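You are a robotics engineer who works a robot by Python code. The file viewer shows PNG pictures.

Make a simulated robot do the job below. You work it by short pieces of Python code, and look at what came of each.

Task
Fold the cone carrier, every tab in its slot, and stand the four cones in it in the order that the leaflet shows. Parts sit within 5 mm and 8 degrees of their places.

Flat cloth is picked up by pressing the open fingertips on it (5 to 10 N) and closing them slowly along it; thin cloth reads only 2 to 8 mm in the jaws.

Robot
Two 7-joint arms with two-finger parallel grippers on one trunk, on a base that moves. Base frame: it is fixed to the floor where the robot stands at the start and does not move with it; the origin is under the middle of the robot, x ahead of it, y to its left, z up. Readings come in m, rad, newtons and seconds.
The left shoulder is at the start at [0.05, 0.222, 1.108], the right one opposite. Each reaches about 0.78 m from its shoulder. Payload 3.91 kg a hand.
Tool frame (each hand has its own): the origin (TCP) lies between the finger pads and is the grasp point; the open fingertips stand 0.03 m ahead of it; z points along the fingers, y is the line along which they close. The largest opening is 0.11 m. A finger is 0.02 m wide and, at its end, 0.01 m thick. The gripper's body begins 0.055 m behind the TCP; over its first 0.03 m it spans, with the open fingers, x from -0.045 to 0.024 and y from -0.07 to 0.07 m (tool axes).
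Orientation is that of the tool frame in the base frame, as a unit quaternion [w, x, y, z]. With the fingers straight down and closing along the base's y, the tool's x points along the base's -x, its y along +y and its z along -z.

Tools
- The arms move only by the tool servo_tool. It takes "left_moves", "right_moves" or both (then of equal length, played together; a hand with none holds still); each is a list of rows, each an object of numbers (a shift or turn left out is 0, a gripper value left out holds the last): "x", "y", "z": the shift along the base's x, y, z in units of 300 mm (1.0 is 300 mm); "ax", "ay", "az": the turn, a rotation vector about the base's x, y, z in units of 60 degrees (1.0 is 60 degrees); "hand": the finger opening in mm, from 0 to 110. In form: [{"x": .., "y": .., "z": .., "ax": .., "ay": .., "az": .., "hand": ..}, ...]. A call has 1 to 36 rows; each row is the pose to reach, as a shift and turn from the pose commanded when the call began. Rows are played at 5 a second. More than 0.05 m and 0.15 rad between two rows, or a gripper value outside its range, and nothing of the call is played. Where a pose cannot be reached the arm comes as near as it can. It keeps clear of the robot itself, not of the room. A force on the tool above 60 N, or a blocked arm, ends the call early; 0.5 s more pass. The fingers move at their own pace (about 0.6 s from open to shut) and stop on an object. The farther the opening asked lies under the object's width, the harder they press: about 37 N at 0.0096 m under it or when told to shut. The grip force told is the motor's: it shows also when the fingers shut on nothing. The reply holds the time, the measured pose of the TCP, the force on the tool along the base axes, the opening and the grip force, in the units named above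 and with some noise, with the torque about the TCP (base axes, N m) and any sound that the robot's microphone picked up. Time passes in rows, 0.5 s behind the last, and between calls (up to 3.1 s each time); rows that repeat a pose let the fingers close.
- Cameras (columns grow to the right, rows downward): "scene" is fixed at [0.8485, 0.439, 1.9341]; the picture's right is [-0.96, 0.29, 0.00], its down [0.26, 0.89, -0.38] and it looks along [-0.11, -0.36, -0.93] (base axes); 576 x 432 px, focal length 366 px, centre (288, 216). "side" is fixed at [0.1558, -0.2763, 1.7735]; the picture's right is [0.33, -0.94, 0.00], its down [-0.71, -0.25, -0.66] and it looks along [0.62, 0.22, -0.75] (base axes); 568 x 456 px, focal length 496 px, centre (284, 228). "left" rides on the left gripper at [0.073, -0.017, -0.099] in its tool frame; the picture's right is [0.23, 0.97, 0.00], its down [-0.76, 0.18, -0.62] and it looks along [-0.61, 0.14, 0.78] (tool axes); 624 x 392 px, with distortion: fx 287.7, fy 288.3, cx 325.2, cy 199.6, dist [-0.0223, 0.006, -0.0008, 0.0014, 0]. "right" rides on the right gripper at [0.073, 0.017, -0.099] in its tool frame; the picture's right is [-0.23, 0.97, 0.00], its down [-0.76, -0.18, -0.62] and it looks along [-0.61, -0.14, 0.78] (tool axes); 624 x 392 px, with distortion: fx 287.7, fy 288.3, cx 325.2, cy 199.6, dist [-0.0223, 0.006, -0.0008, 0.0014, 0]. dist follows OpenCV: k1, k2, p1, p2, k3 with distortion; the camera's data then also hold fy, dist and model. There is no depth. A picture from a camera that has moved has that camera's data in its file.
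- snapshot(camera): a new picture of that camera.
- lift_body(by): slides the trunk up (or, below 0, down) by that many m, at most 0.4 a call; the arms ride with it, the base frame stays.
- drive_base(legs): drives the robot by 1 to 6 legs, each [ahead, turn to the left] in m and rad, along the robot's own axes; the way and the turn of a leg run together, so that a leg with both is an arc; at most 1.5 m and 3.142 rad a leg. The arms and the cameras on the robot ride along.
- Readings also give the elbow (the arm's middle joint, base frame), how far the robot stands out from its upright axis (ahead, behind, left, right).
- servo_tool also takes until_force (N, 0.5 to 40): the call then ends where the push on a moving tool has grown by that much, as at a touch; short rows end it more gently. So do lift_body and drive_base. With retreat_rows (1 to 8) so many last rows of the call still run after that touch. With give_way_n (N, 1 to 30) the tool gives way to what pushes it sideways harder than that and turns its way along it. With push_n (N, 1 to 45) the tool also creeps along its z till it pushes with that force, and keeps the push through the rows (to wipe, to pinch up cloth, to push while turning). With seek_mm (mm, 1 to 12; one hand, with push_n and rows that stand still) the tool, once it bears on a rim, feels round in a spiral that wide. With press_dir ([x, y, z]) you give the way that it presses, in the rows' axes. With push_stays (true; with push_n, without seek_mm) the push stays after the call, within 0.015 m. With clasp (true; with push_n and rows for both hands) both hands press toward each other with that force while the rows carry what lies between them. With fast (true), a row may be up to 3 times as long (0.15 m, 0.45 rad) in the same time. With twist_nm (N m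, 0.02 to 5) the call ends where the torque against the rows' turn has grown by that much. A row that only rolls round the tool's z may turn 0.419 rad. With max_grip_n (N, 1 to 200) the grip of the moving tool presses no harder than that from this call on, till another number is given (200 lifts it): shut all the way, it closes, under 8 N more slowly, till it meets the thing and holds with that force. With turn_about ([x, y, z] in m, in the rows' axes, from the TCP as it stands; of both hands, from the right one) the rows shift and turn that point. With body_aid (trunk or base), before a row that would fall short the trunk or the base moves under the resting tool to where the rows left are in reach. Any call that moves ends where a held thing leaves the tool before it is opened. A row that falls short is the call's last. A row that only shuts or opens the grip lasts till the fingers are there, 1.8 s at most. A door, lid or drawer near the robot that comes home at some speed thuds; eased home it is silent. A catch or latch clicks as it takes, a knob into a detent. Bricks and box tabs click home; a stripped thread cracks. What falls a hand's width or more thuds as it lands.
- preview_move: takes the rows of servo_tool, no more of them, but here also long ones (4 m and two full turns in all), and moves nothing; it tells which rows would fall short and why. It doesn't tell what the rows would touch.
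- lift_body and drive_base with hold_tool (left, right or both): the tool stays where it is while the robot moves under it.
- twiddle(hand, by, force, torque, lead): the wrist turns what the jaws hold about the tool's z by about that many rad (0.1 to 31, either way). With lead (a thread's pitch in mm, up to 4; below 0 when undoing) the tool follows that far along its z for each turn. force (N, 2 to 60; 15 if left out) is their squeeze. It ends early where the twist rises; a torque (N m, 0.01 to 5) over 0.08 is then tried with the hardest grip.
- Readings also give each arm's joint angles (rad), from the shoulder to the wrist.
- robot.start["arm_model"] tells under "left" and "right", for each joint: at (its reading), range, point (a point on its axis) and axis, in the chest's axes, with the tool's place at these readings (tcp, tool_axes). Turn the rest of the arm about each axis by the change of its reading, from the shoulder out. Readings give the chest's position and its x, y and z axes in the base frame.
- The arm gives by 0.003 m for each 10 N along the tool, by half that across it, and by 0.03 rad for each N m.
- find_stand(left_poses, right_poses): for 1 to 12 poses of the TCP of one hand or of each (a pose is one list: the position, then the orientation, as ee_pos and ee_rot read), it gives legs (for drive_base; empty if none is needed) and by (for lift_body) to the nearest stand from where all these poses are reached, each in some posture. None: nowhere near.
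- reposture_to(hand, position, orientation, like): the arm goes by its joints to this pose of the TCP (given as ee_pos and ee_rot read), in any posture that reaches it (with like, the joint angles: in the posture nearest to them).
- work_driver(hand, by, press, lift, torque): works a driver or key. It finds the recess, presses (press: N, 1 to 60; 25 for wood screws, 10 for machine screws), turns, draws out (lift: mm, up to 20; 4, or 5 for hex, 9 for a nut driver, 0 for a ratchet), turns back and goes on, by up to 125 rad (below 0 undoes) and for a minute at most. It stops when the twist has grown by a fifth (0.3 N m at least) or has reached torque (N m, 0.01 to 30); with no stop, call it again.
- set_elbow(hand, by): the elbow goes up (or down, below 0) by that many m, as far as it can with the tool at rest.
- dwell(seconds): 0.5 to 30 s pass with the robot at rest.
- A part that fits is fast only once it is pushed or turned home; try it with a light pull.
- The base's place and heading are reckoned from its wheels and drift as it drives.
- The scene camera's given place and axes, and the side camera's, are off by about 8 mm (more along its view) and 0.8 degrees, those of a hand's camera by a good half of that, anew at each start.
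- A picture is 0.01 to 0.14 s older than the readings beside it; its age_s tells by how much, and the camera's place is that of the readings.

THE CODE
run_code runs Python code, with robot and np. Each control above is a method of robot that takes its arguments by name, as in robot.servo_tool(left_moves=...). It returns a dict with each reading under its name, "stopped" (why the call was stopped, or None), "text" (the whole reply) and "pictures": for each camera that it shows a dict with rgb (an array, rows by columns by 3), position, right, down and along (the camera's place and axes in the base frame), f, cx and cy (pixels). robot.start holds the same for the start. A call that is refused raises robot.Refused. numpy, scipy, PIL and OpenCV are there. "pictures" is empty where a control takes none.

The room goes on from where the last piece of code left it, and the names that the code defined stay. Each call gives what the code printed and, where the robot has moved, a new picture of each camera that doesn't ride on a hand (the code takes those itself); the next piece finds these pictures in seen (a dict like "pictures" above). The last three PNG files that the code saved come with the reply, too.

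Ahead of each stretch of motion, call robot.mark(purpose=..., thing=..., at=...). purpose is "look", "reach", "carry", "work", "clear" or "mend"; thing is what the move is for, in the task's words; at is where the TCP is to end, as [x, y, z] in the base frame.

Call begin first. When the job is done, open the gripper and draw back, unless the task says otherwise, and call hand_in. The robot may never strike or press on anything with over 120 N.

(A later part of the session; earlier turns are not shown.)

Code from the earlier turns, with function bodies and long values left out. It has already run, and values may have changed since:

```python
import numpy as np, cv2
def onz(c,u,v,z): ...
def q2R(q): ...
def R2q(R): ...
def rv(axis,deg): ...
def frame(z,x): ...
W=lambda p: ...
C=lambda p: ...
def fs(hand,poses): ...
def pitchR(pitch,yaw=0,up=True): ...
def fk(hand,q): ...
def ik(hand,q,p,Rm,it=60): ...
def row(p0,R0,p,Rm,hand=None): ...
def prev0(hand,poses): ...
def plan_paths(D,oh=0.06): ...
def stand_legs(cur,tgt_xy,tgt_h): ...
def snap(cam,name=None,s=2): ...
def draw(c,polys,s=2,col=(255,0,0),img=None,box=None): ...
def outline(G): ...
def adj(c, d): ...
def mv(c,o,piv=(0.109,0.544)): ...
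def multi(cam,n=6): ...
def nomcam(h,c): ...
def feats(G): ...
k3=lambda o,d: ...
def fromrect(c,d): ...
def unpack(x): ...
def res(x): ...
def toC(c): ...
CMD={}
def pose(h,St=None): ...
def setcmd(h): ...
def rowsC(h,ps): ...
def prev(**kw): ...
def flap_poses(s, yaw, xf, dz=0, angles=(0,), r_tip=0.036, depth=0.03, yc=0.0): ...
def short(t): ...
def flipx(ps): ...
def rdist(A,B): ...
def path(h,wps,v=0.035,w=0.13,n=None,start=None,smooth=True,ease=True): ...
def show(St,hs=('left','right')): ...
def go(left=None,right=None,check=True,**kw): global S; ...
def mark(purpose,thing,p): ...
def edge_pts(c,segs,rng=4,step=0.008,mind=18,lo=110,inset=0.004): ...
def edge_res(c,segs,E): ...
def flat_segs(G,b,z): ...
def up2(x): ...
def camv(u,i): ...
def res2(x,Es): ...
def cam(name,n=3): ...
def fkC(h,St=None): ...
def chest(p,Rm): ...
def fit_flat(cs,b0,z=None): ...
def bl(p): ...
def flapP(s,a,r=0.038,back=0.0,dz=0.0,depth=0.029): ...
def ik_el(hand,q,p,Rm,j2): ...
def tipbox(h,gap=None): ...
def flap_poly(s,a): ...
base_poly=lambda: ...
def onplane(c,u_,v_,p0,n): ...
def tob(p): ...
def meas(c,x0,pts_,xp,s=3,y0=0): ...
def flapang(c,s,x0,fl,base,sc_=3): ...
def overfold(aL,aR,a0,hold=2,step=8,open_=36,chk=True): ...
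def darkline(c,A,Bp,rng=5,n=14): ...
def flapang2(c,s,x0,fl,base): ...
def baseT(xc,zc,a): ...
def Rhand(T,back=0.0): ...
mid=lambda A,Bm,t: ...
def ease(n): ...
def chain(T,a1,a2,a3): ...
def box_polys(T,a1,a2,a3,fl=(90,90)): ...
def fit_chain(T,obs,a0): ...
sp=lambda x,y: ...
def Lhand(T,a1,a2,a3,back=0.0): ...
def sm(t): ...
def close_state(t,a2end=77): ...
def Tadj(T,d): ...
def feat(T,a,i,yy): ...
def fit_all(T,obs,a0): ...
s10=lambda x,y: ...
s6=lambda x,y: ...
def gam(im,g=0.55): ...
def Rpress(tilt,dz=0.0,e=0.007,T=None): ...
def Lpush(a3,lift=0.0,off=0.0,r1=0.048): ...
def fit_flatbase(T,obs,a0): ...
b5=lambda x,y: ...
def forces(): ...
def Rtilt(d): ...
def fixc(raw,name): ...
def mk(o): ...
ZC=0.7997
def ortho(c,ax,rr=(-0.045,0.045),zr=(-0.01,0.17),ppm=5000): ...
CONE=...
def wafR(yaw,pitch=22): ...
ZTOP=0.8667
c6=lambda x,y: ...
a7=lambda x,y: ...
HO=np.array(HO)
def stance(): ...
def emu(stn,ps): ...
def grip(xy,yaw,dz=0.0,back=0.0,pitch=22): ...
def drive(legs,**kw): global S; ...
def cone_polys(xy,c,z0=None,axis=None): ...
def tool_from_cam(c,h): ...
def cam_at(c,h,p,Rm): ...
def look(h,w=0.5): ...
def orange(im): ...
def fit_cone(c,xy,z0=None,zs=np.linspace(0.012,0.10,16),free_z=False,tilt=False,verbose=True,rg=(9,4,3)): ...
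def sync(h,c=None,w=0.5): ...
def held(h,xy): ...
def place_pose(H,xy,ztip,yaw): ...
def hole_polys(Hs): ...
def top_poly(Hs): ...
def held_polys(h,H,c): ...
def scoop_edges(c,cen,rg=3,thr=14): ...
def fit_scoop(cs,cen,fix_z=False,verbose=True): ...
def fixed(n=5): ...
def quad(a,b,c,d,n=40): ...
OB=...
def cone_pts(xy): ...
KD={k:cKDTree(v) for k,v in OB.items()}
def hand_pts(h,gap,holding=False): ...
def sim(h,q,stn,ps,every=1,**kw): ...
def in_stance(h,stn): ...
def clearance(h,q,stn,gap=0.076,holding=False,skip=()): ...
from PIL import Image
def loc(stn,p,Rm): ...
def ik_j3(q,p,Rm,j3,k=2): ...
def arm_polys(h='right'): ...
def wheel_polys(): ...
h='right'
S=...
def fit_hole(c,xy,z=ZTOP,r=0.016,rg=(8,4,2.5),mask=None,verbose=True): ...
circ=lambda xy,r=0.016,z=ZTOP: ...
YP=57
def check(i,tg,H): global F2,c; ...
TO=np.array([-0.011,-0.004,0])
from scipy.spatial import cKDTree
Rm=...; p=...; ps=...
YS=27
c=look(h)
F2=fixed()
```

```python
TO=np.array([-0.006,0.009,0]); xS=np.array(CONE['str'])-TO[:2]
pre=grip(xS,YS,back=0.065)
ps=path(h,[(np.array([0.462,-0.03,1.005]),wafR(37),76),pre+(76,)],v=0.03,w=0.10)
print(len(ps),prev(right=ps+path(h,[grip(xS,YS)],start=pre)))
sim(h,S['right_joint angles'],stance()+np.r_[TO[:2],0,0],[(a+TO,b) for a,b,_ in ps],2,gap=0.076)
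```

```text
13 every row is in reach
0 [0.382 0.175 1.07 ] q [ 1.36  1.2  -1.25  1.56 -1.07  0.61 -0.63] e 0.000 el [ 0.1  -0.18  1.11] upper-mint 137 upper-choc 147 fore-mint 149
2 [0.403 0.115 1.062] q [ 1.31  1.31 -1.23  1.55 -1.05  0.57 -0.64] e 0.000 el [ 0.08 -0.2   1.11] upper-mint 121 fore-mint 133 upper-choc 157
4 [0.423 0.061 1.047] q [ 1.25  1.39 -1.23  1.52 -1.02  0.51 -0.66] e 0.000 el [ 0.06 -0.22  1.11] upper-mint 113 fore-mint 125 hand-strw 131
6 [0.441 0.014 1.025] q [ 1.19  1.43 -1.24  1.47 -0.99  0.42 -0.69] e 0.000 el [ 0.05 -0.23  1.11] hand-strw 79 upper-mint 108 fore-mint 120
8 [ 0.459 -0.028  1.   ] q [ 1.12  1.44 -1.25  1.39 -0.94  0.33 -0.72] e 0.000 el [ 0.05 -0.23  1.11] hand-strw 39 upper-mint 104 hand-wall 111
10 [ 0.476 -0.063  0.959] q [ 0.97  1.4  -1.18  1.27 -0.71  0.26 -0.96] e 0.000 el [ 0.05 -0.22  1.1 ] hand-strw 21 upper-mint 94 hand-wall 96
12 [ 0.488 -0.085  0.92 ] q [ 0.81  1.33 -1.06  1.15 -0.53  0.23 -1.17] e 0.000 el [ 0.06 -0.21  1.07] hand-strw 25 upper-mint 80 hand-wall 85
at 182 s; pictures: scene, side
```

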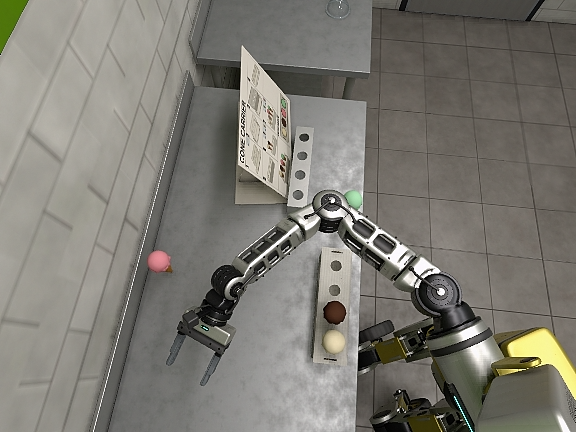

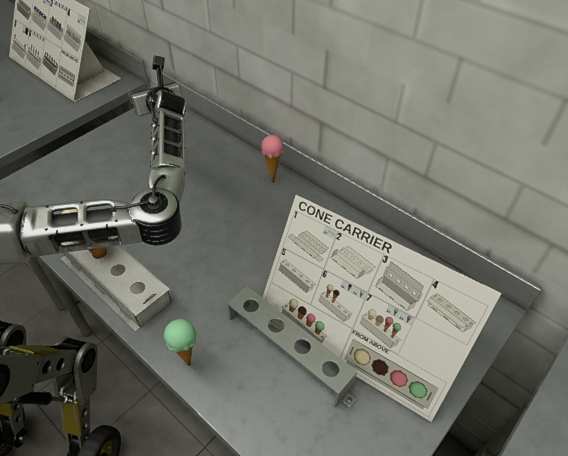

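```python
pre=grip(xS,YS,back=0.07)
ps=path(h,[(np.array([0.452,-0.05,1.0]),wafR(35),76),pre+(76,)],v=0.03,w=0.10)
mark('reach','strawberry cone',grip(xS,YS)[0])
go(right=ps); print(stance(),C(S['right_elbow']))
c=look(h); x=fit_cone(c,xS,rg=(14,6,4,3)); print(x[:2]-xS)
Image.fromarray(draw(c,cone_polys(x,c),2)).save('a.png')
```

```text
t 185.0 stopped None {}
right p [ 0.4889 -0.0954  0.9219] cmd [ 0.4894 -0.0958  0.9218] rot err 0.1 F [-0.5539 -0.2307 -0.4   ] M [-0.0038  0.0092  0.01  ] gap 0.0756 0.1 q [0.813, 1.358, -1.091, 1.19, -0.496, 0.211, -1.187]
  >> right joints allow a turn about the tool's z of: [5.236, -2.269]
  >> stops so far: 2
[-0.2711  0.1768 26.6488  1.1281] [ 0.0612 -0.2296  1.0786]
cone fit [ 0.5607 -0.06    0.7997  0.      0.    ] n 30 rms 0.16
[0.0027 0.0009]
at 185 s; pictures: scene, side, a.png
```

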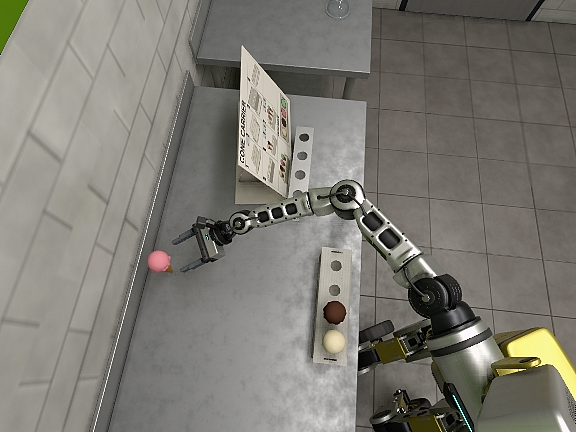

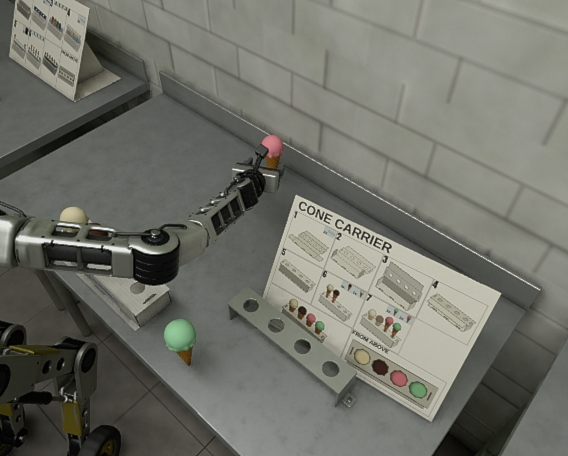

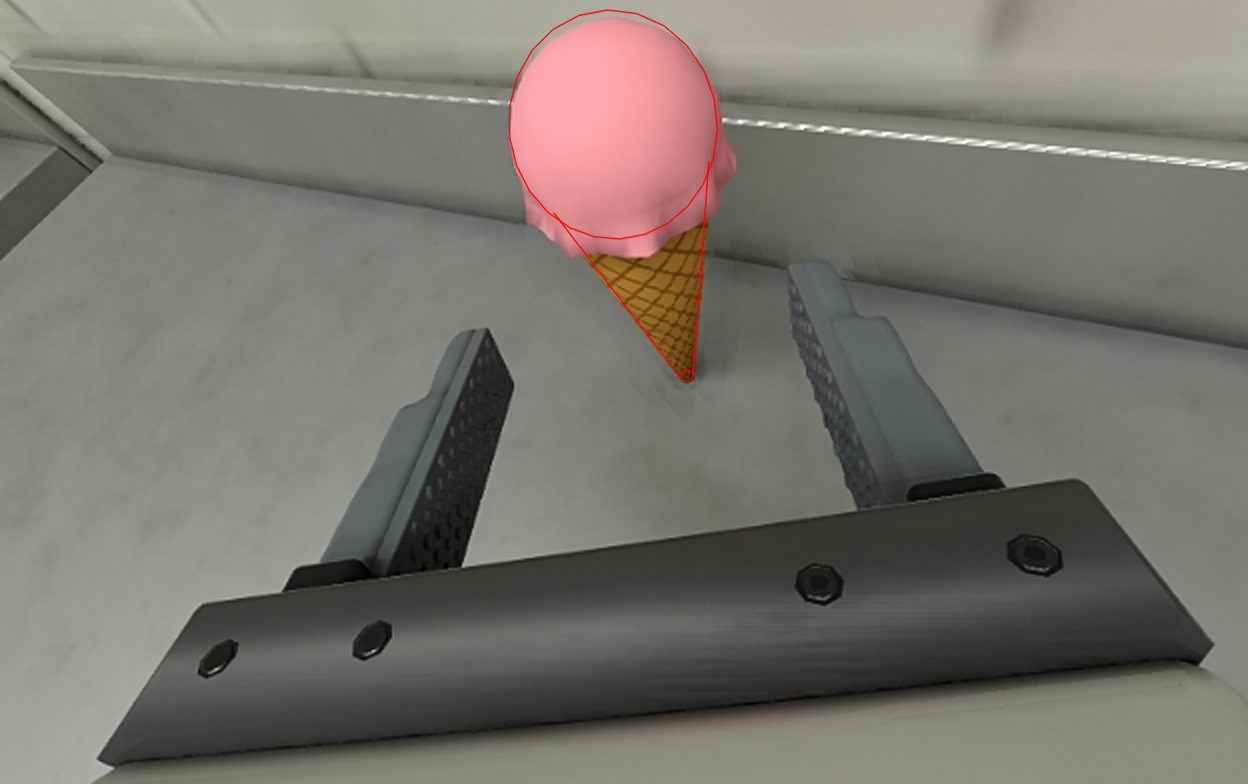

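```python
xS=x[:2].copy(); gS=grip(xS,YS)
ps=path(h,[grip(xS,YS,back=0.045)+(76,),grip(xS,YS,back=0.015)+(73,),gS+(68,)],n=6)
mark('reach','strawberry cone',gS[0])
go(right=ps); print(stance(),C(S['right_elbow']))
c=look(h); x=fit_cone(c,xS,zs=np.linspace(0.03,0.095,14))
g2=grip(x[:2],YS); err=CMD[h][1].T@(g2[0]-CMD[h][0]); print('err in tool axes',err)
Image.fromarray(draw(c,cone_polys(x,c),2)).save('a.png')
```

```text
t 186.6 stopped None {}
right p [ 0.55   -0.0648  0.8963] cmd [ 0.55   -0.0655  0.8956] rot err 0.2 F [ 0.6 -0.4 -0.8] M [-0.0069 -0.0354 -0.01  ] gap 0.0692 0.1 q [1.005, 1.03, -1.145, 0.709, -0.539, 0.372, -1.281]
  >> right joints allow a turn about the tool's z of: [5.061, -1.92]
  >> stops so far: 2
[-0.2721  0.1772 26.6488  1.127 ] [ 0.1147 -0.151   1.0447]
cone fit [ 0.5588 -0.0594  0.7997  0.      0.    ] n 21 rms 0.19
err in tool axes [-0.001  -0.0014 -0.0013]
at 187 s; pictures: scene, side, a.png
```

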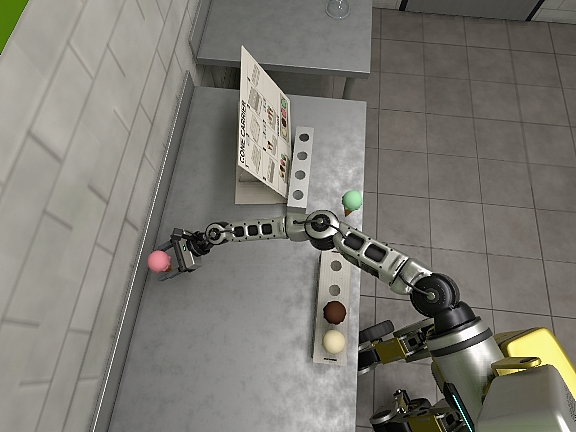

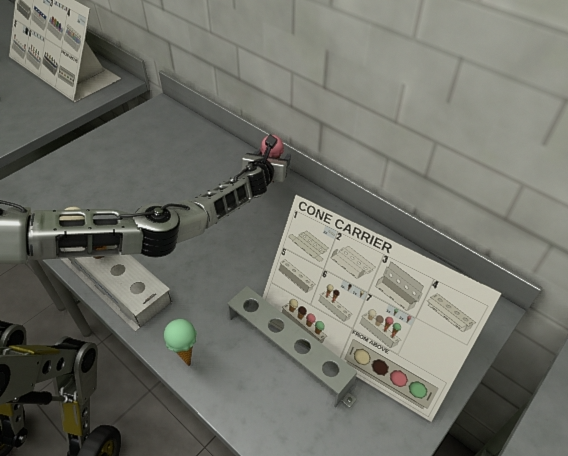

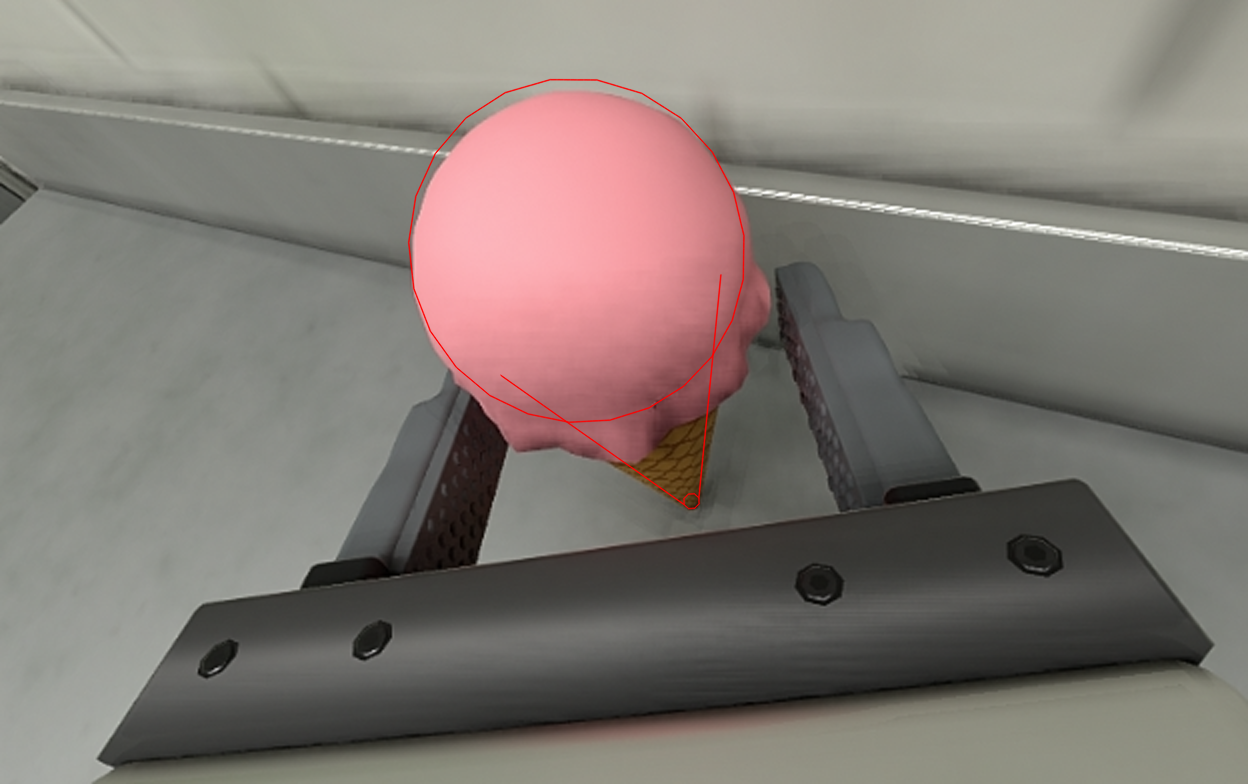

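```python
xS=x[:2].copy(); gv=(g2[0]+[0,0,0.0003],CMD[h][1])
mark('reach','strawberry cone',gv[0])
go(right=[gv+(62,),gv+(0,)],max_grip_n=7)
H=held(h,xS); print(H)
c=look(h,0.0); Image.fromarray(draw(c,held_polys(h,H,c),2)).save('a.png')
x=fit_cone(c,xS,zs=np.linspace(0.02,0.08,12)); print(x[:2]-xS)
```

```text
t 188.5 stopped None {}
right p [ 0.5477 -0.0632  0.8953] cmd [ 0.5481 -0.0649  0.8959] rot err 0.1 F [ 0.1846  0.0769 -0.6   ] M [-0.0431  0.0254  0.01  ] gap 0.0437 5.7 q [0.997, 1.044, -1.15, 0.742, -0.539, 0.354, -1.271]
  >> right joints allow a turn about the tool's z of: [5.061, -1.92]
  >> stops so far: 2
(array([-0.0846, -0.    ,  0.0473]), array([ 0.9265, -0.0001, -0.3762]))
cone fit [ 0.5596 -0.059   0.7997  0.      0.    ] n 24 rms 0.3
[0.0007 0.0004]
at 189 s; pictures: scene, side, a.png
```

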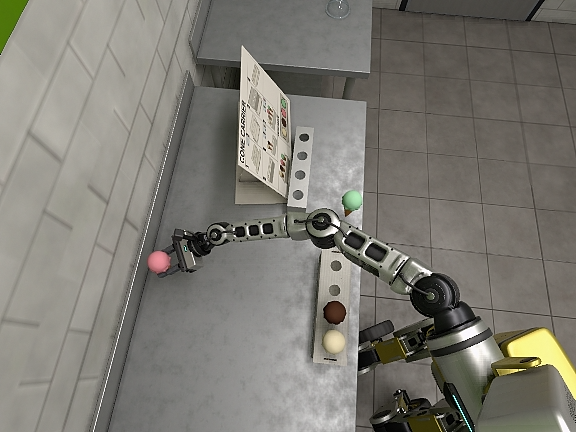

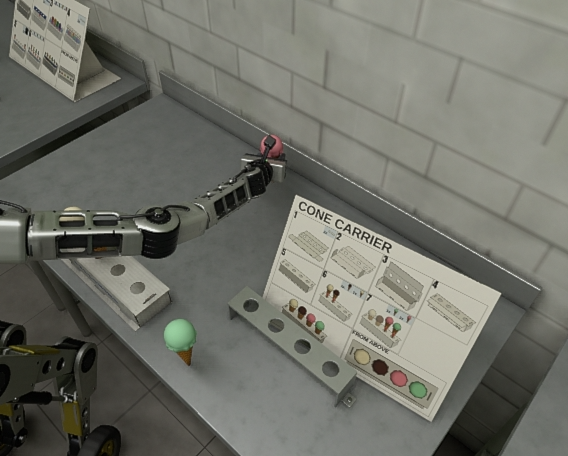

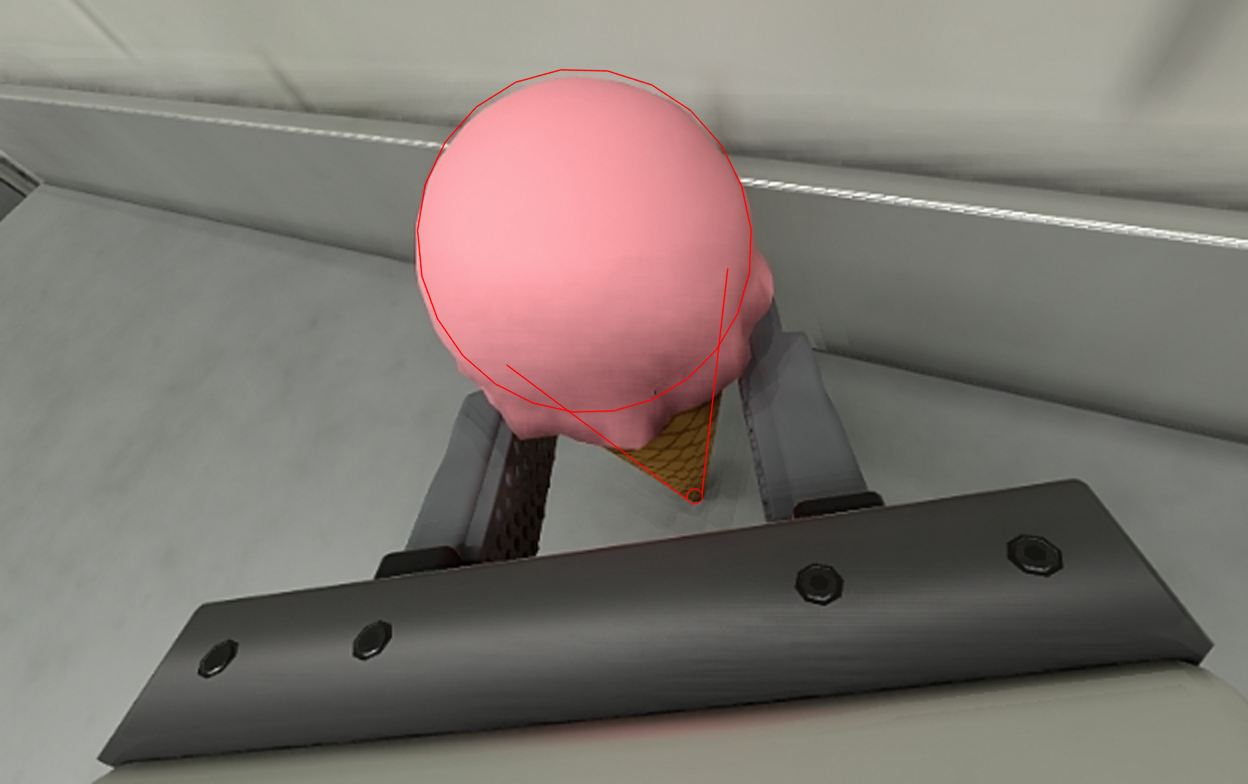

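```python
H=held(h,(x[:2]+xS)/2)
A_=(-0.60,0.088,4,1.127)
p,Rm=place_pose(H,[0.052,-0.078],1.01,57); pe,Re=emu(A_,[(p,Rm)])[0]; print(pe)
p0,R0=CMD[h]
ps=path(h,[(p0+[-0.003,0,0.035],R0),(np.array([0.51,0.03,1.03]),wafR(42)),(pe,Re)],v=0.032,w=0.10)
sim(h,S['right_joint angles'],stance()+np.r_[TO[:2],0,0],[(a+TO,b) for a,b,_ in ps],3,gap=0.045,holding=True,skip=('strw',))
mark('carry','strawberry cone',place_pose(H,HO[2][:2],ZC+0.001,57)[0])
if go(right=ps):
    print(C(S['right_elbow']))
    if S['right_finger_gap']>0.04 and C(S['right_elbow'])[2]>1.07:
        drive([[-0.35,np.radians(-23.0)]])
        CMD[h]=pose(h); c=look(h); Image.fromarray(draw(c,held_polys(h,H,c)+hole_polys(HO-[-0.011,-0.004,0]),2)).save('a.png')
```

```text
[0.3913 0.2628 1.1062]
0 [ 0.541 -0.056  0.912] q [ 1.04  1.08 -1.2   0.78 -0.57  0.35 -1.2 ] e 0.000 el [ 0.1  -0.15  1.05] hand-wall 38 wrist-top 109 upper-choc 115
3 [ 0.525 -0.023  0.987] q [ 1.28  1.19 -1.37  0.99 -0.76  0.43 -0.95] e 0.000 el [ 0.1  -0.17  1.09] hand-wall 54 fore-leaf 124 upper-mint 128
6 [0.498 0.052 1.037] q [ 1.42  1.19 -1.42  1.15 -0.92  0.51 -0.78] e 0.000 el [ 0.1  -0.17  1.11] hand-wall 81 upper-mint 144 upper-choc 146
9 [0.465 0.123 1.073] q [ 1.48  1.12 -1.37  1.21 -0.93  0.65 -0.79] e 0.000 el [ 0.11 -0.16  1.12] hand-wall 116 upper-choc 143 upper-mint 161
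12 [0.425 0.201 1.098] q [ 1.51  1.01 -1.33  1.25 -0.93  0.76 -0.79] e 0.000 el [ 0.13 -0.13  1.12] upper-choc 136 hand-wall 152 upper-van 173
15 [0.385 0.272 1.106] q [ 1.52  0.88 -1.3   1.25 -0.92  0.82 -0.82] e 0.000 el [ 0.15 -0.09  1.12] upper-choc 125 upper-van 162 fore-choc 171
t 192.2 stopped None {}
right p [0.3896 0.2616 1.1037] cmd [0.3913 0.2628 1.1062] rot err 0.5 F [-0.3461  0.8308 -0.2   ] M [ 0.02  0.03 -0.06] gap 0.0437 5.8 q [1.576, 0.902, -1.417, 1.271, -0.82, 0.766, -0.866]
  >> right joints allow a turn about the tool's z of: [4.538, -2.269]
  >> stops so far: 2
[ 0.1521 -0.1077  1.1332]
t 195.0 stopped None {}
left p [-0.3215  0.338   1.005 ] cmd [-0.3238  0.3349  1.0057] rot err 0.2 F [ 0.3769 -0.3846 -1.1   ] M [-0.0054 -0.0131  0.02  ] gap 0.0758 0.0 q [1.541, 1.923, -1.785, 2.447, -0.672, 0.532, -1.223]
right p [ 0.0349 -0.081   1.1043] cmd [ 0.0348 -0.0787  1.1062] rot err 0.4 F [-0.3923  0.1616 -1.3   ] M [ 0.02  0.03 -0.03] gap 0.0437 5.4 q [1.574, 0.899, -1.415, 1.265, -0.82, 0.768, -0.867]
  >> stops so far: 2
stance [-0.6098  0.0867  4.6065  1.128 ] elbows [-0.6847  0.5906  1.1265] [-0.3247 -0.3363  1.1301]
at 195 s; pictures: scene, side, a.png
```

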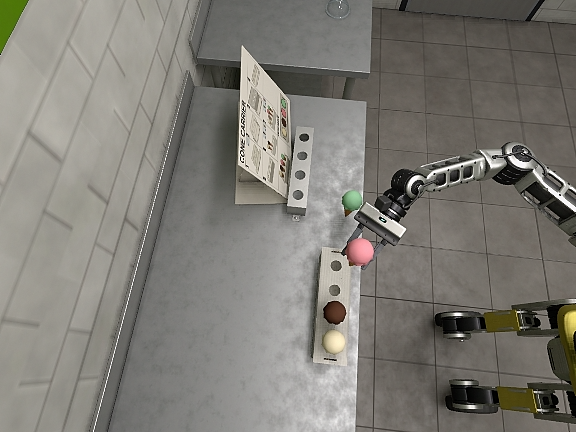

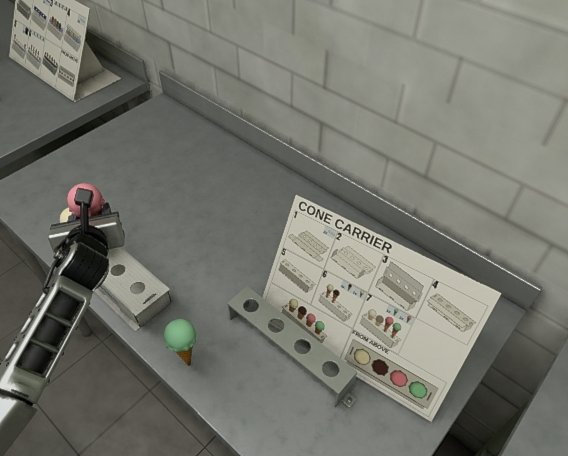

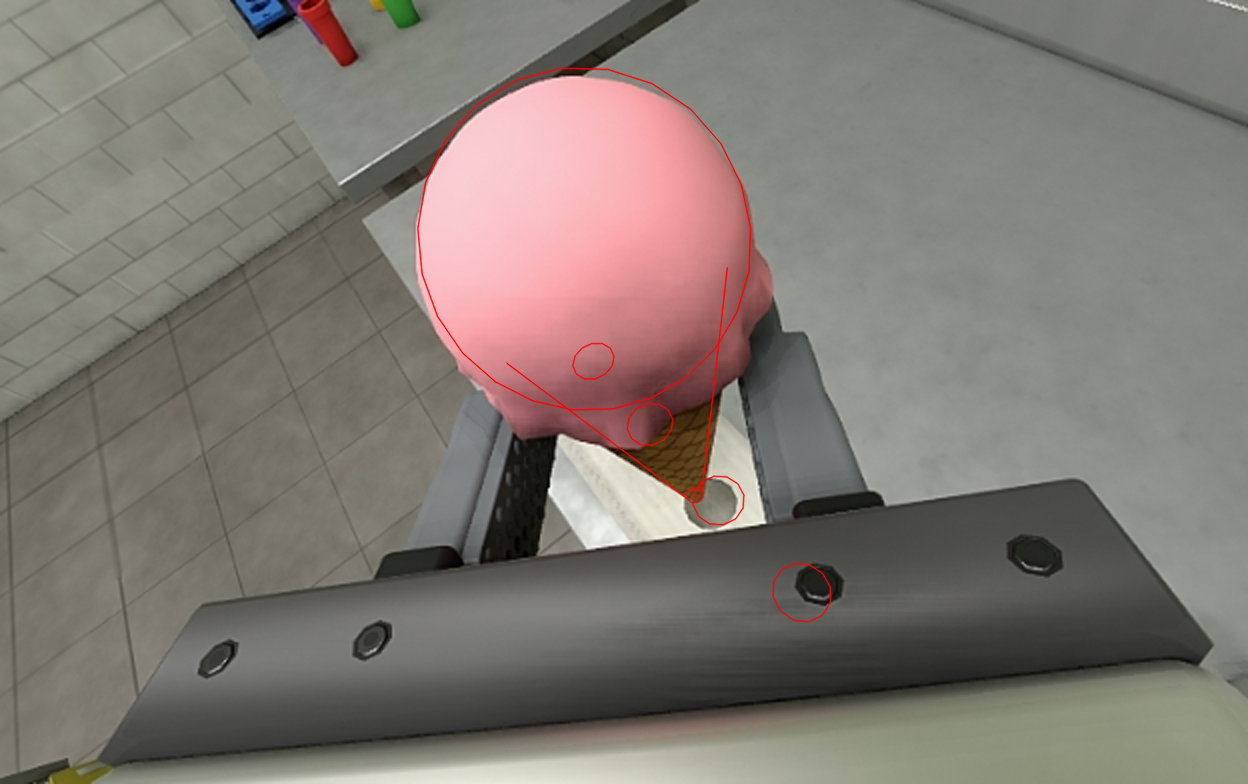

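```python
g0=onz(c,711/2,503/2,ZTOP); xh,M=fit_hole(c,g0,rg=(5,3,2.5)); print('true-odo (hand)',HO[2][:2]-xh)
F2=fixed(); p,Rm=CMD[h]; cen=p+Rm@(H[0]+0.130*H[1]); s_=fit_scoop(F2[:1],cen+np.r_[HO[2][:2]-xh,0],fix_z=True); print('true-odo (scene)',s_-cen)
for i in (1,): fit_scoop(F2[:1],np.r_[HO[i][:2]+[0.002,-0.003],0.931],fix_z=True)
TO=np.r_[(HO[2][:2]-xh+(s_-cen)[:2])/2,0]; tg=HO[2][:2]-TO[:2]; print(TO,tg)
a=place_pose(H,tg+[-0.002,-0.005],0.945,YP); b=place_pose(H,tg,ZTOP+0.012,YP); d=place_pose(H,tg,ZC+0.031,YP)
ps=path(h,[a,b,d],v=0.024,w=0.10)
print(prev(right=ps+path(h,[place_pose(H,tg,ZC,YP)],start=d)))
sim(h,S['right_joint angles'],stance()+np.r_[TO[:2],0,0],[(a+TO,b) for a,b,_ in ps]+[place_pose(H,HO[2][:2],ZC,YP)],2,gap=0.045,skip=('strw','box'))
```

```text
hole [ 0.0623 -0.0299] 39 med 0.0004
true-odo (hand) [-0.006  -0.0055]
scoop [ 0.0328 -0.0753  1.1382  0.0275] [26] 0.18
true-odo (scene) [-0.0084 -0.0045  0.    ]
scoop [0.0577 0.0336 0.931  0.0275] [27] 0.1
[-0.0072 -0.005   0.    ] [ 0.0635 -0.0304]
every row is in reach
0 [ 0.032 -0.078  1.095] q [ 1.55  0.88 -1.41  1.26 -0.83  0.75 -0.87] e 0.000 el [-0.33 -0.34  1.13] hand-choc 140 hand-mint 169 wrist-mint 173
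2 [ 0.046 -0.054  1.055] q [ 1.47  0.8  -1.4   1.21 -0.85  0.68 -0.9 ] e 0.000 el [-0.31 -0.32  1.11] hand-choc 92 hand-van 136 hand-mint 149
4 [ 0.049 -0.047  1.01 ] q [ 1.37  0.77 -1.37  1.19 -0.84  0.63 -0.99] e 0.000 el [-0.31 -0.31  1.09] hand-choc 50 hand-van 105 wrist-mint 119
6 [ 0.049 -0.046  0.962] q [ 1.25  0.74 -1.32  1.14 -0.82  0.61 -1.1 ] e 0.000 el [-0.31 -0.3   1.06] hand-choc 22 fore-mint 86 wrist-mint 86
8 [ 0.049 -0.046  0.927] q [ 1.16  0.7  -1.27  1.08 -0.8   0.61 -1.2 ] e 0.000 el [-0.31 -0.3   1.04] hand-choc 11 fore-mint 65 wrist-mint 65
9 [ 0.049 -0.046  0.896] q [ 1.09  0.66 -1.23  1.02 -0.78  0.61 -1.3 ] e 0.000 el [-0.31 -0.29  1.02] hand-choc 20 fore-mint 53 wrist-mint 53
at 195 s; pictures: scene, side
```

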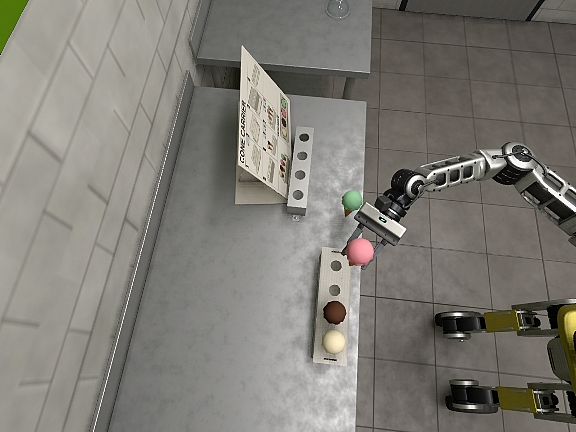

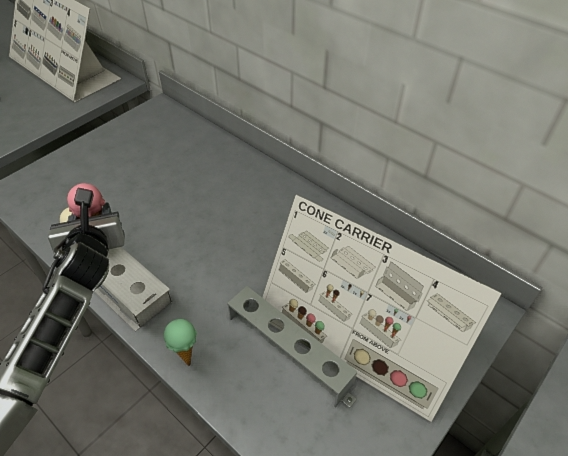

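```python
tg=np.array([0.0625,-0.0301])
a=place_pose(H,tg+[-0.002,-0.006],0.94,YP); b=place_pose(H,tg+[0,-0.002],ZTOP+0.012,YP); d=place_pose(H,tg+[0,-0.001],ZC+0.031,YP)
ps=path(h,[a,b,d],v=0.024,w=0.10)
mark('carry','strawberry cone',place_pose(H,tg,ZC+0.001,YP)[0])
go(right=ps); print(len(ps),stance(),C(S['right_elbow']))
r_=check(2,tg,H)
```

```text
t 197.2 stopped None {}
right p [ 0.0555 -0.0404  0.9239] cmd [ 0.0557 -0.0416  0.9269] rot err 0.2 F [-0.1  0.5 -0.2] M [0.0531 0.0546 0.03  ] gap 0.0437 5.7 q [1.162, 0.703, -1.29, 1.077, -0.764, 0.595, -1.232]
  >> right joints allow a turn about the tool's z of: [5.061, -1.92]
  >> stops so far: 2
9 [-0.6098  0.0867  4.6065  1.128 ] [-0.306  -0.2888  1.0389]
model tip [ 0.0626 -0.0306  0.8297] axis [-0.0008 -0.0016  1.    ] at rim [ 0.0626 -0.0306  0.8667]
no hole fit operands could not be broadcast together with shapes (0,) (2,) 
scoop [ 0.0545 -0.0345  0.9597  0.0275] [26] 0.09
scene: move by [ 0.0018 -0.001 ]
scoop [ 0.0543 -0.0352  0.9573  0.0275] [26, 27] 0.11
both: move by [ 0.002  -0.0003] dz -0.002413818923207245
at 197 s; pictures: scene, side, a.png, b.png
```

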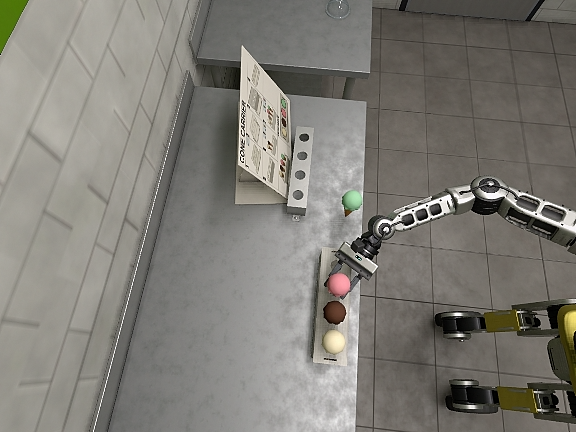

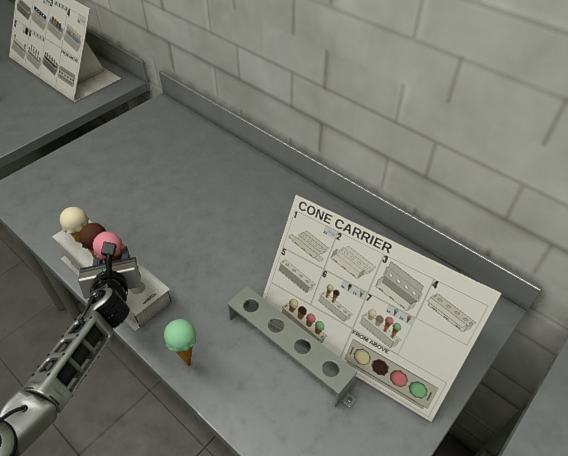

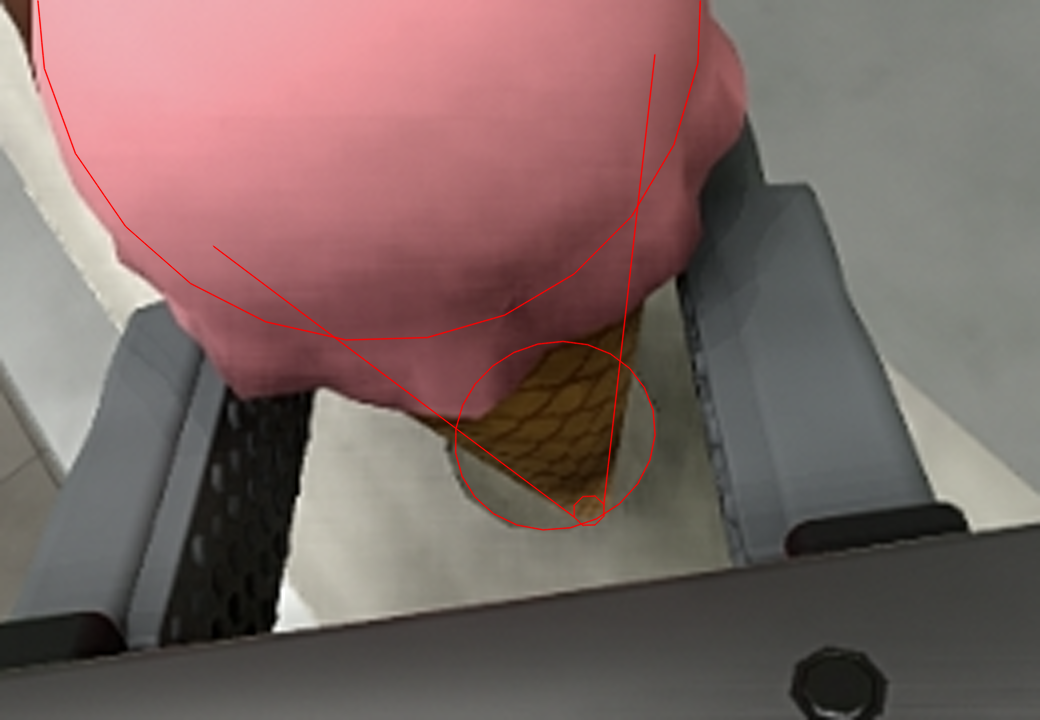

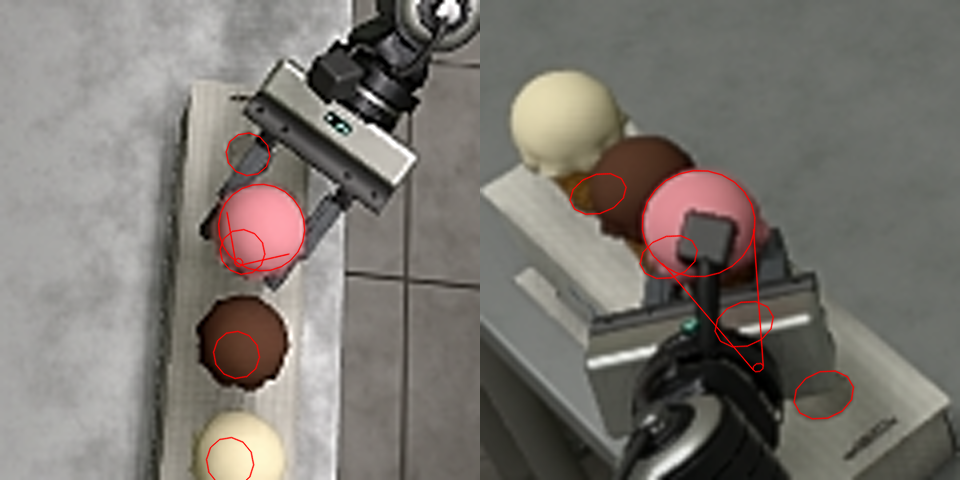

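```python
p,Rm=CMD[h]; dxy=np.array([0.0012,-0.0002,0]); dz=-0.0272
ps=[(p+dxy*f+[0,0,dz*s],Rm) for f,s in ((0.6,0.15),(1,0.4),(1,0.63),(1,0.8),(1,0.92),(1,1.0))]
mark('carry','strawberry cone',ps[-1][0])
go(right=ps,until_force=2.5); forces()
r_=check(2,tg+dxy[:2],H)
```

```text
t 198.9 stopped None {}
right p [ 0.0561 -0.0427  0.8978] cmd [ 0.057  -0.0414  0.8986] rot err 0.1 F [-0.4462  0.0308 -0.8   ] M [0.0146 0.0169 0.    ] gap 0.0437 5.1 q [1.108, 0.667, -1.253, 1.016, -0.745, 0.609, -1.309]
  >> right joints allow a turn about the tool's z of: [5.061, -1.745]
  >> stops so far: 2
left mean F [-0.3308 -0.2461  0.6   ] M [ 0.0038 -0.0092  0.03  ] [-0.3216  0.338   1.0049]
right mean F [-0.4462  0.0308 -0.8   ] M [0.0146 0.0169 0.    ] [ 0.0561 -0.0427  0.8978]
model tip [ 0.0635 -0.0314  0.8026] axis [-0.0004 -0.0022  1.    ] at rim [ 0.0634 -0.0316  0.8667]
no hole fit operands could not be broadcast together with shapes (0,) (2,) 
scoop [ 0.0553 -0.0365  0.9326  0.0275] [27] 0.1
scene: move by [0.001  0.0011]
scoop [ 0.0552 -0.0363  0.9334  0.0275] [27, 27] 0.12
both: move by [0.001  0.0008] dz 0.000882068337432429
at 199 s; pictures: scene, side, a.png, b.png
```

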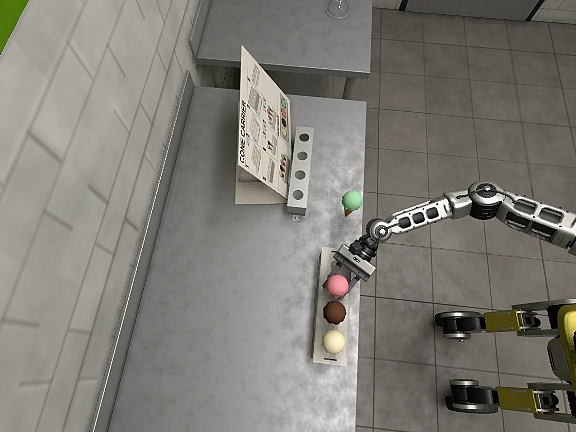

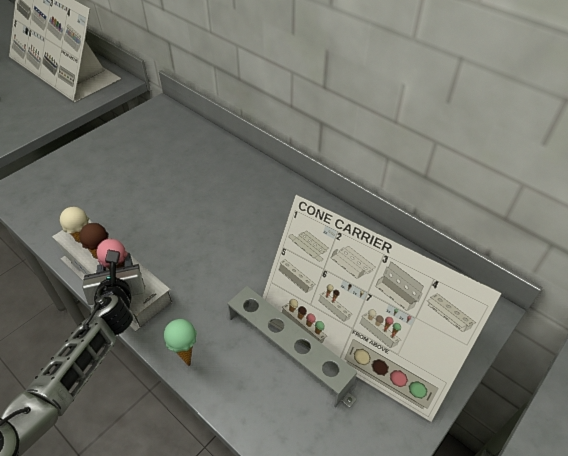

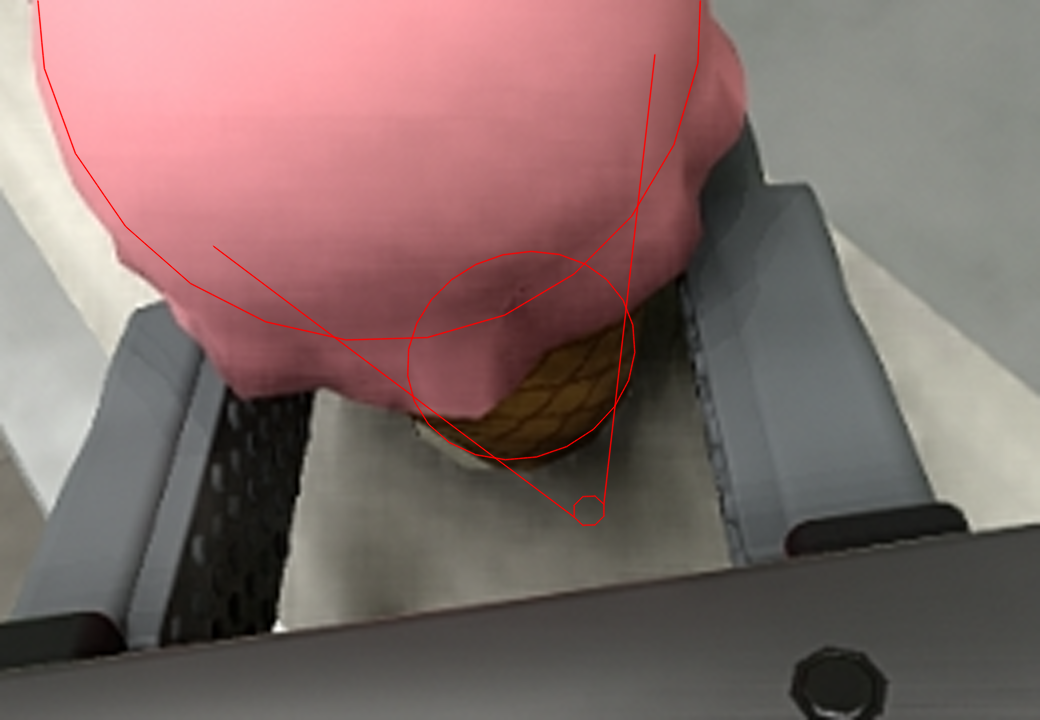

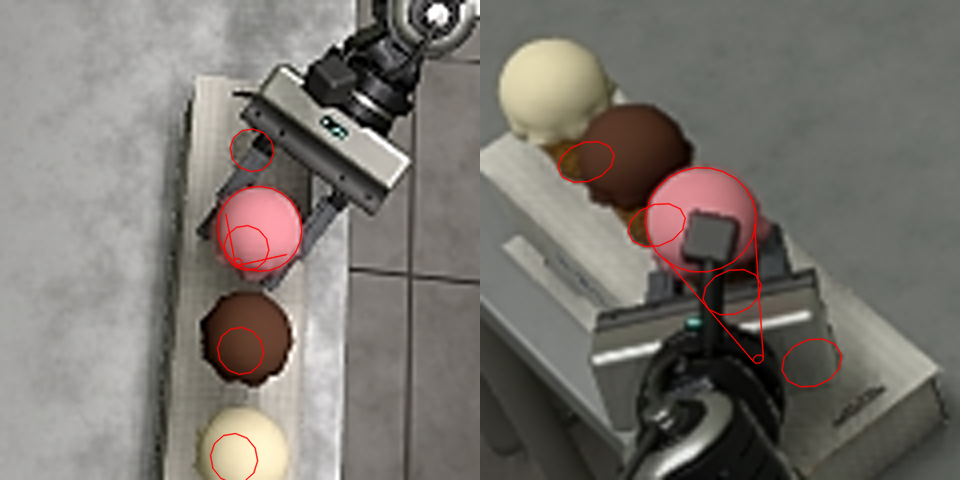

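```python
p,Rm=CMD[h]; p=p+[-0.0001,0.0006,-0.0017]; TO=np.array([-0.0078,-0.005,0]); YM=30
xM=np.array(CONE['mint'])-TO[:2]; preM=grip(xM,YM,back=0.068)
OB['strw']=OB['van']+[0,-0.144,0]; KD['strw']=cKDTree(OB['strw'])
rel=[(p,Rm),(p,Rm,68)]
ps=path(h,[(p-Rm[:,2]*0.03,Rm,70),(p-Rm[:,2]*0.062+[0,0,0.004],Rm,72),(np.array([-0.005,-0.135,0.975]),wafR(52),74),(np.array([-0.055,-0.245,0.995]),wafR(40),76),(np.array([-0.058,-0.32,0.96]),wafR(32),76),preM+(76,)],v=0.027,w=0.10,start=(p,Rm))
ps=[(a,b,max(g,68)) for a,b,g in ps]
print(len(ps),prev(right=rel+ps+path(h,[grip(xM,YM)],start=preM)))
sim(h,S['right_joint angles'],stance()+np.r_[TO[:2],0,0],[(a+TO,b) for a,b,_ in ps],1,gap=0.074,skip=('box',))
```

```text
16 every row is in reach
0 [ 0.042 -0.057  0.902] q [ 1.1   0.71 -1.25  1.07 -0.75  0.61 -1.3 ] e 0.000 el [-0.32 -0.3   1.03] hand-strw 10 hand-choc 27 fore-mint 51
1 [ 0.029 -0.077  0.912] q [ 1.09  0.8  -1.24  1.16 -0.75  0.61 -1.27] e 0.000 el [-0.34 -0.32  1.03] hand-strw 10 hand-choc 47 wrist-mint 51
2 [ 0.017 -0.096  0.925] q [ 1.09  0.88 -1.23  1.24 -0.75  0.62 -1.25] e 0.000 el [-0.35 -0.34  1.04] hand-strw 23 hand-mint 39 wrist-mint 53
3 [ 0.006 -0.111  0.944] q [ 1.11  0.97 -1.25  1.34 -0.77  0.59 -1.17] e 0.000 el [-0.36 -0.36  1.05] hand-mint 35 hand-strw 42 wrist-mint 61
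4 [-0.004 -0.126  0.965] q [ 1.15  1.05 -1.26  1.43 -0.79  0.56 -1.09] e 0.000 el [-0.38 -0.37  1.07] hand-mint 44 hand-strw 61 wrist-mint 71
5 [-0.015 -0.144  0.976] q [ 1.15  1.12 -1.26  1.49 -0.8   0.54 -1.05] e 0.000 el [-0.39 -0.38  1.07] hand-mint 46 wrist-mint 80 hand-strw 82
6 [-0.028 -0.165  0.983] q [ 1.14  1.2  -1.26  1.56 -0.81  0.51 -1.02] e 0.000 el [-0.41 -0.4   1.08] hand-mint 44 wrist-mint 90 hand-strw 104
7 [-0.041 -0.188  0.989] q [ 1.12  1.29 -1.24  1.62 -0.79  0.49 -1.01] e 0.000 el [-0.43 -0.41  1.09] hand-mint 51 wrist-mint 102 hand-strw 128
8 [-0.053 -0.213  0.993] q [ 1.09  1.37 -1.22  1.66 -0.75  0.48 -1.03] e 0.000 el [-0.45 -0.42  1.1 ] hand-mint 53 wrist-mint 115 hand-strw 152
9 [-0.061 -0.238  0.995] q [ 1.06  1.43 -1.2   1.67 -0.7   0.47 -1.06] e 0.000 el [-0.47 -0.42  1.11] hand-mint 41 wrist-mint 126 hand-strw 173
10 [-0.064 -0.263  0.994] q [ 1.03  1.47 -1.19  1.65 -0.63  0.47 -1.11] e 0.000 el [-0.48 -0.43  1.11] hand-mint 32 wrist-mint 133 hand-strw 191
11 [-0.065 -0.292  0.985] q [ 0.98  1.5  -1.17  1.6  -0.52  0.47 -1.22] e 0.000 el [-0.49 -0.43  1.11] hand-mint 30 wrist-mint 139 hand-rack 202
12 [-0.066 -0.316  0.97 ] q [ 0.93  1.51 -1.17  1.55 -0.41  0.46 -1.34] e 0.000 el [-0.49 -0.43  1.11] hand-mint 38 wrist-mint 142 hand-rack 197
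13 [-0.065 -0.327  0.955] q [ 0.88  1.5  -1.17  1.53 -0.32  0.44 -1.43] e 0.000 el [-0.49 -0.43  1.11] hand-mint 40 wrist-mint 141 wrist-top 191
14 [-0.05  -0.332  0.933] q [ 0.86  1.43 -1.17  1.44 -0.29  0.43 -1.49] e 0.000 el [-0.48 -0.42  1.09] hand-mint 32 wrist-mint 124 wrist-top 165
15 [-0.04  -0.332  0.921] q [ 0.85  1.38 -1.16  1.38 -0.29  0.43 -1.51] e 0.000 el [-0.47 -0.42  1.08] hand-mint 26 wrist-mint 114 wrist-top 150
at 199 s; pictures: scene, side
```

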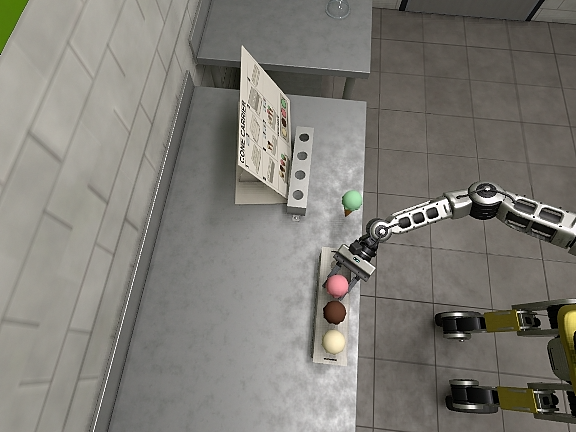

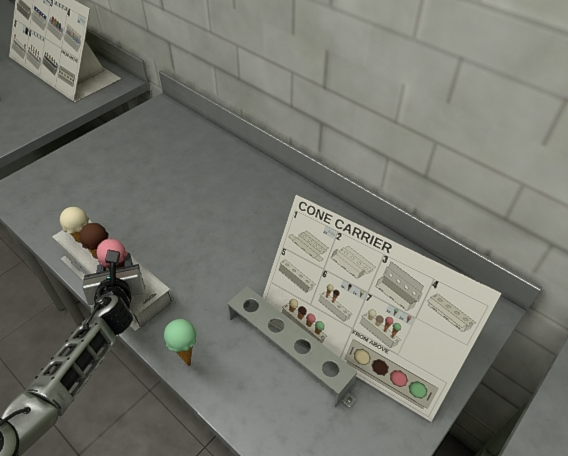

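```python
ps=path(h,[(p-Rm[:,2]*0.03,Rm,70),(p-Rm[:,2]*0.060+[0,0,0.005],Rm,72),(np.array([-0.006,-0.13,0.98]),wafR(52),74)],v=0.026,w=0.10,start=(p,Rm))
ps=[(a,b,max(g,68)) for a,b,g in ps]
mark('clear','strawberry cone',ps[-1][0])
go(right=rel+ps)
F2=fixed()
for i in (0,1,2): s2=fit_scoop(F2[:1],np.r_[HO[i][:2],0.931],fix_z=True); print('  off',s2[:2]-HO[i][:2])
ps=path(h,[(np.array([-0.058,-0.24,1.005]),wafR(40),76),(np.array([-0.062,-0.32,0.965]),wafR(32),76),preM+(76,)],v=0.028,w=0.10)
mark('reach','mint cone',grip(xM,YM)[0])
go(right=ps); print(stance(),C(S['right_elbow']))
c=look(h); x=fit_cone(c,xM,rg=(12,6,4,3)); print(x[:2]-xM)
Image.fromarray(draw(c,cone_polys(x,c),2)).save('a.png')
```

```text
t 201.5 stopped None {}
right p [-0.0069 -0.1274  0.9773] cmd [-0.006 -0.13   0.98 ] rot err 0.1 F [ 0.7077 -0.1385  0.4   ] M [-0.0169  0.0146  0.    ] gap 0.0741 0.1 q [1.223, 1.11, -1.349, 1.499, -0.773, 0.517, -1.054]
  >> right joints allow a turn about the tool's z of: [5.061, -2.094]
  >> stops so far: 2
scoop [0.061  0.1085 0.931  0.0275] [27] 0.08
  off [0.0047 0.0009]
scoop [0.0624 0.0344 0.931  0.0275] [27] 0.19
  off [ 0.0062 -0.002 ]
scoop [ 0.0609 -0.0357  0.931   0.0275] [27] 0.17
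  off [ 0.0046 -0.0003]
t 204.2 stopped None {}
right p [-0.0334 -0.3277  0.921 ] cmd [-0.0322 -0.3275  0.921 ] rot err 0.2 F [ 1.2384 -0.8924  0.5   ] M [0.0331 0.0246 0.    ] gap 0.0754 0.0 q [0.939, 1.384, -1.279, 1.377, -0.213, 0.433, -1.571]
  >> right joints allow a turn about the tool's z of: [5.061, -1.92]
  >> stops so far: 2
[-0.6102  0.0862  4.601   1.1302] [-0.4569 -0.414   1.0901]
cone fit [ 0.0312 -0.291   0.7997  0.      0.    ] n 29 rms 0.12
[-0.0016 -0.0011]
at 204 s; pictures: scene, side, a.png
```

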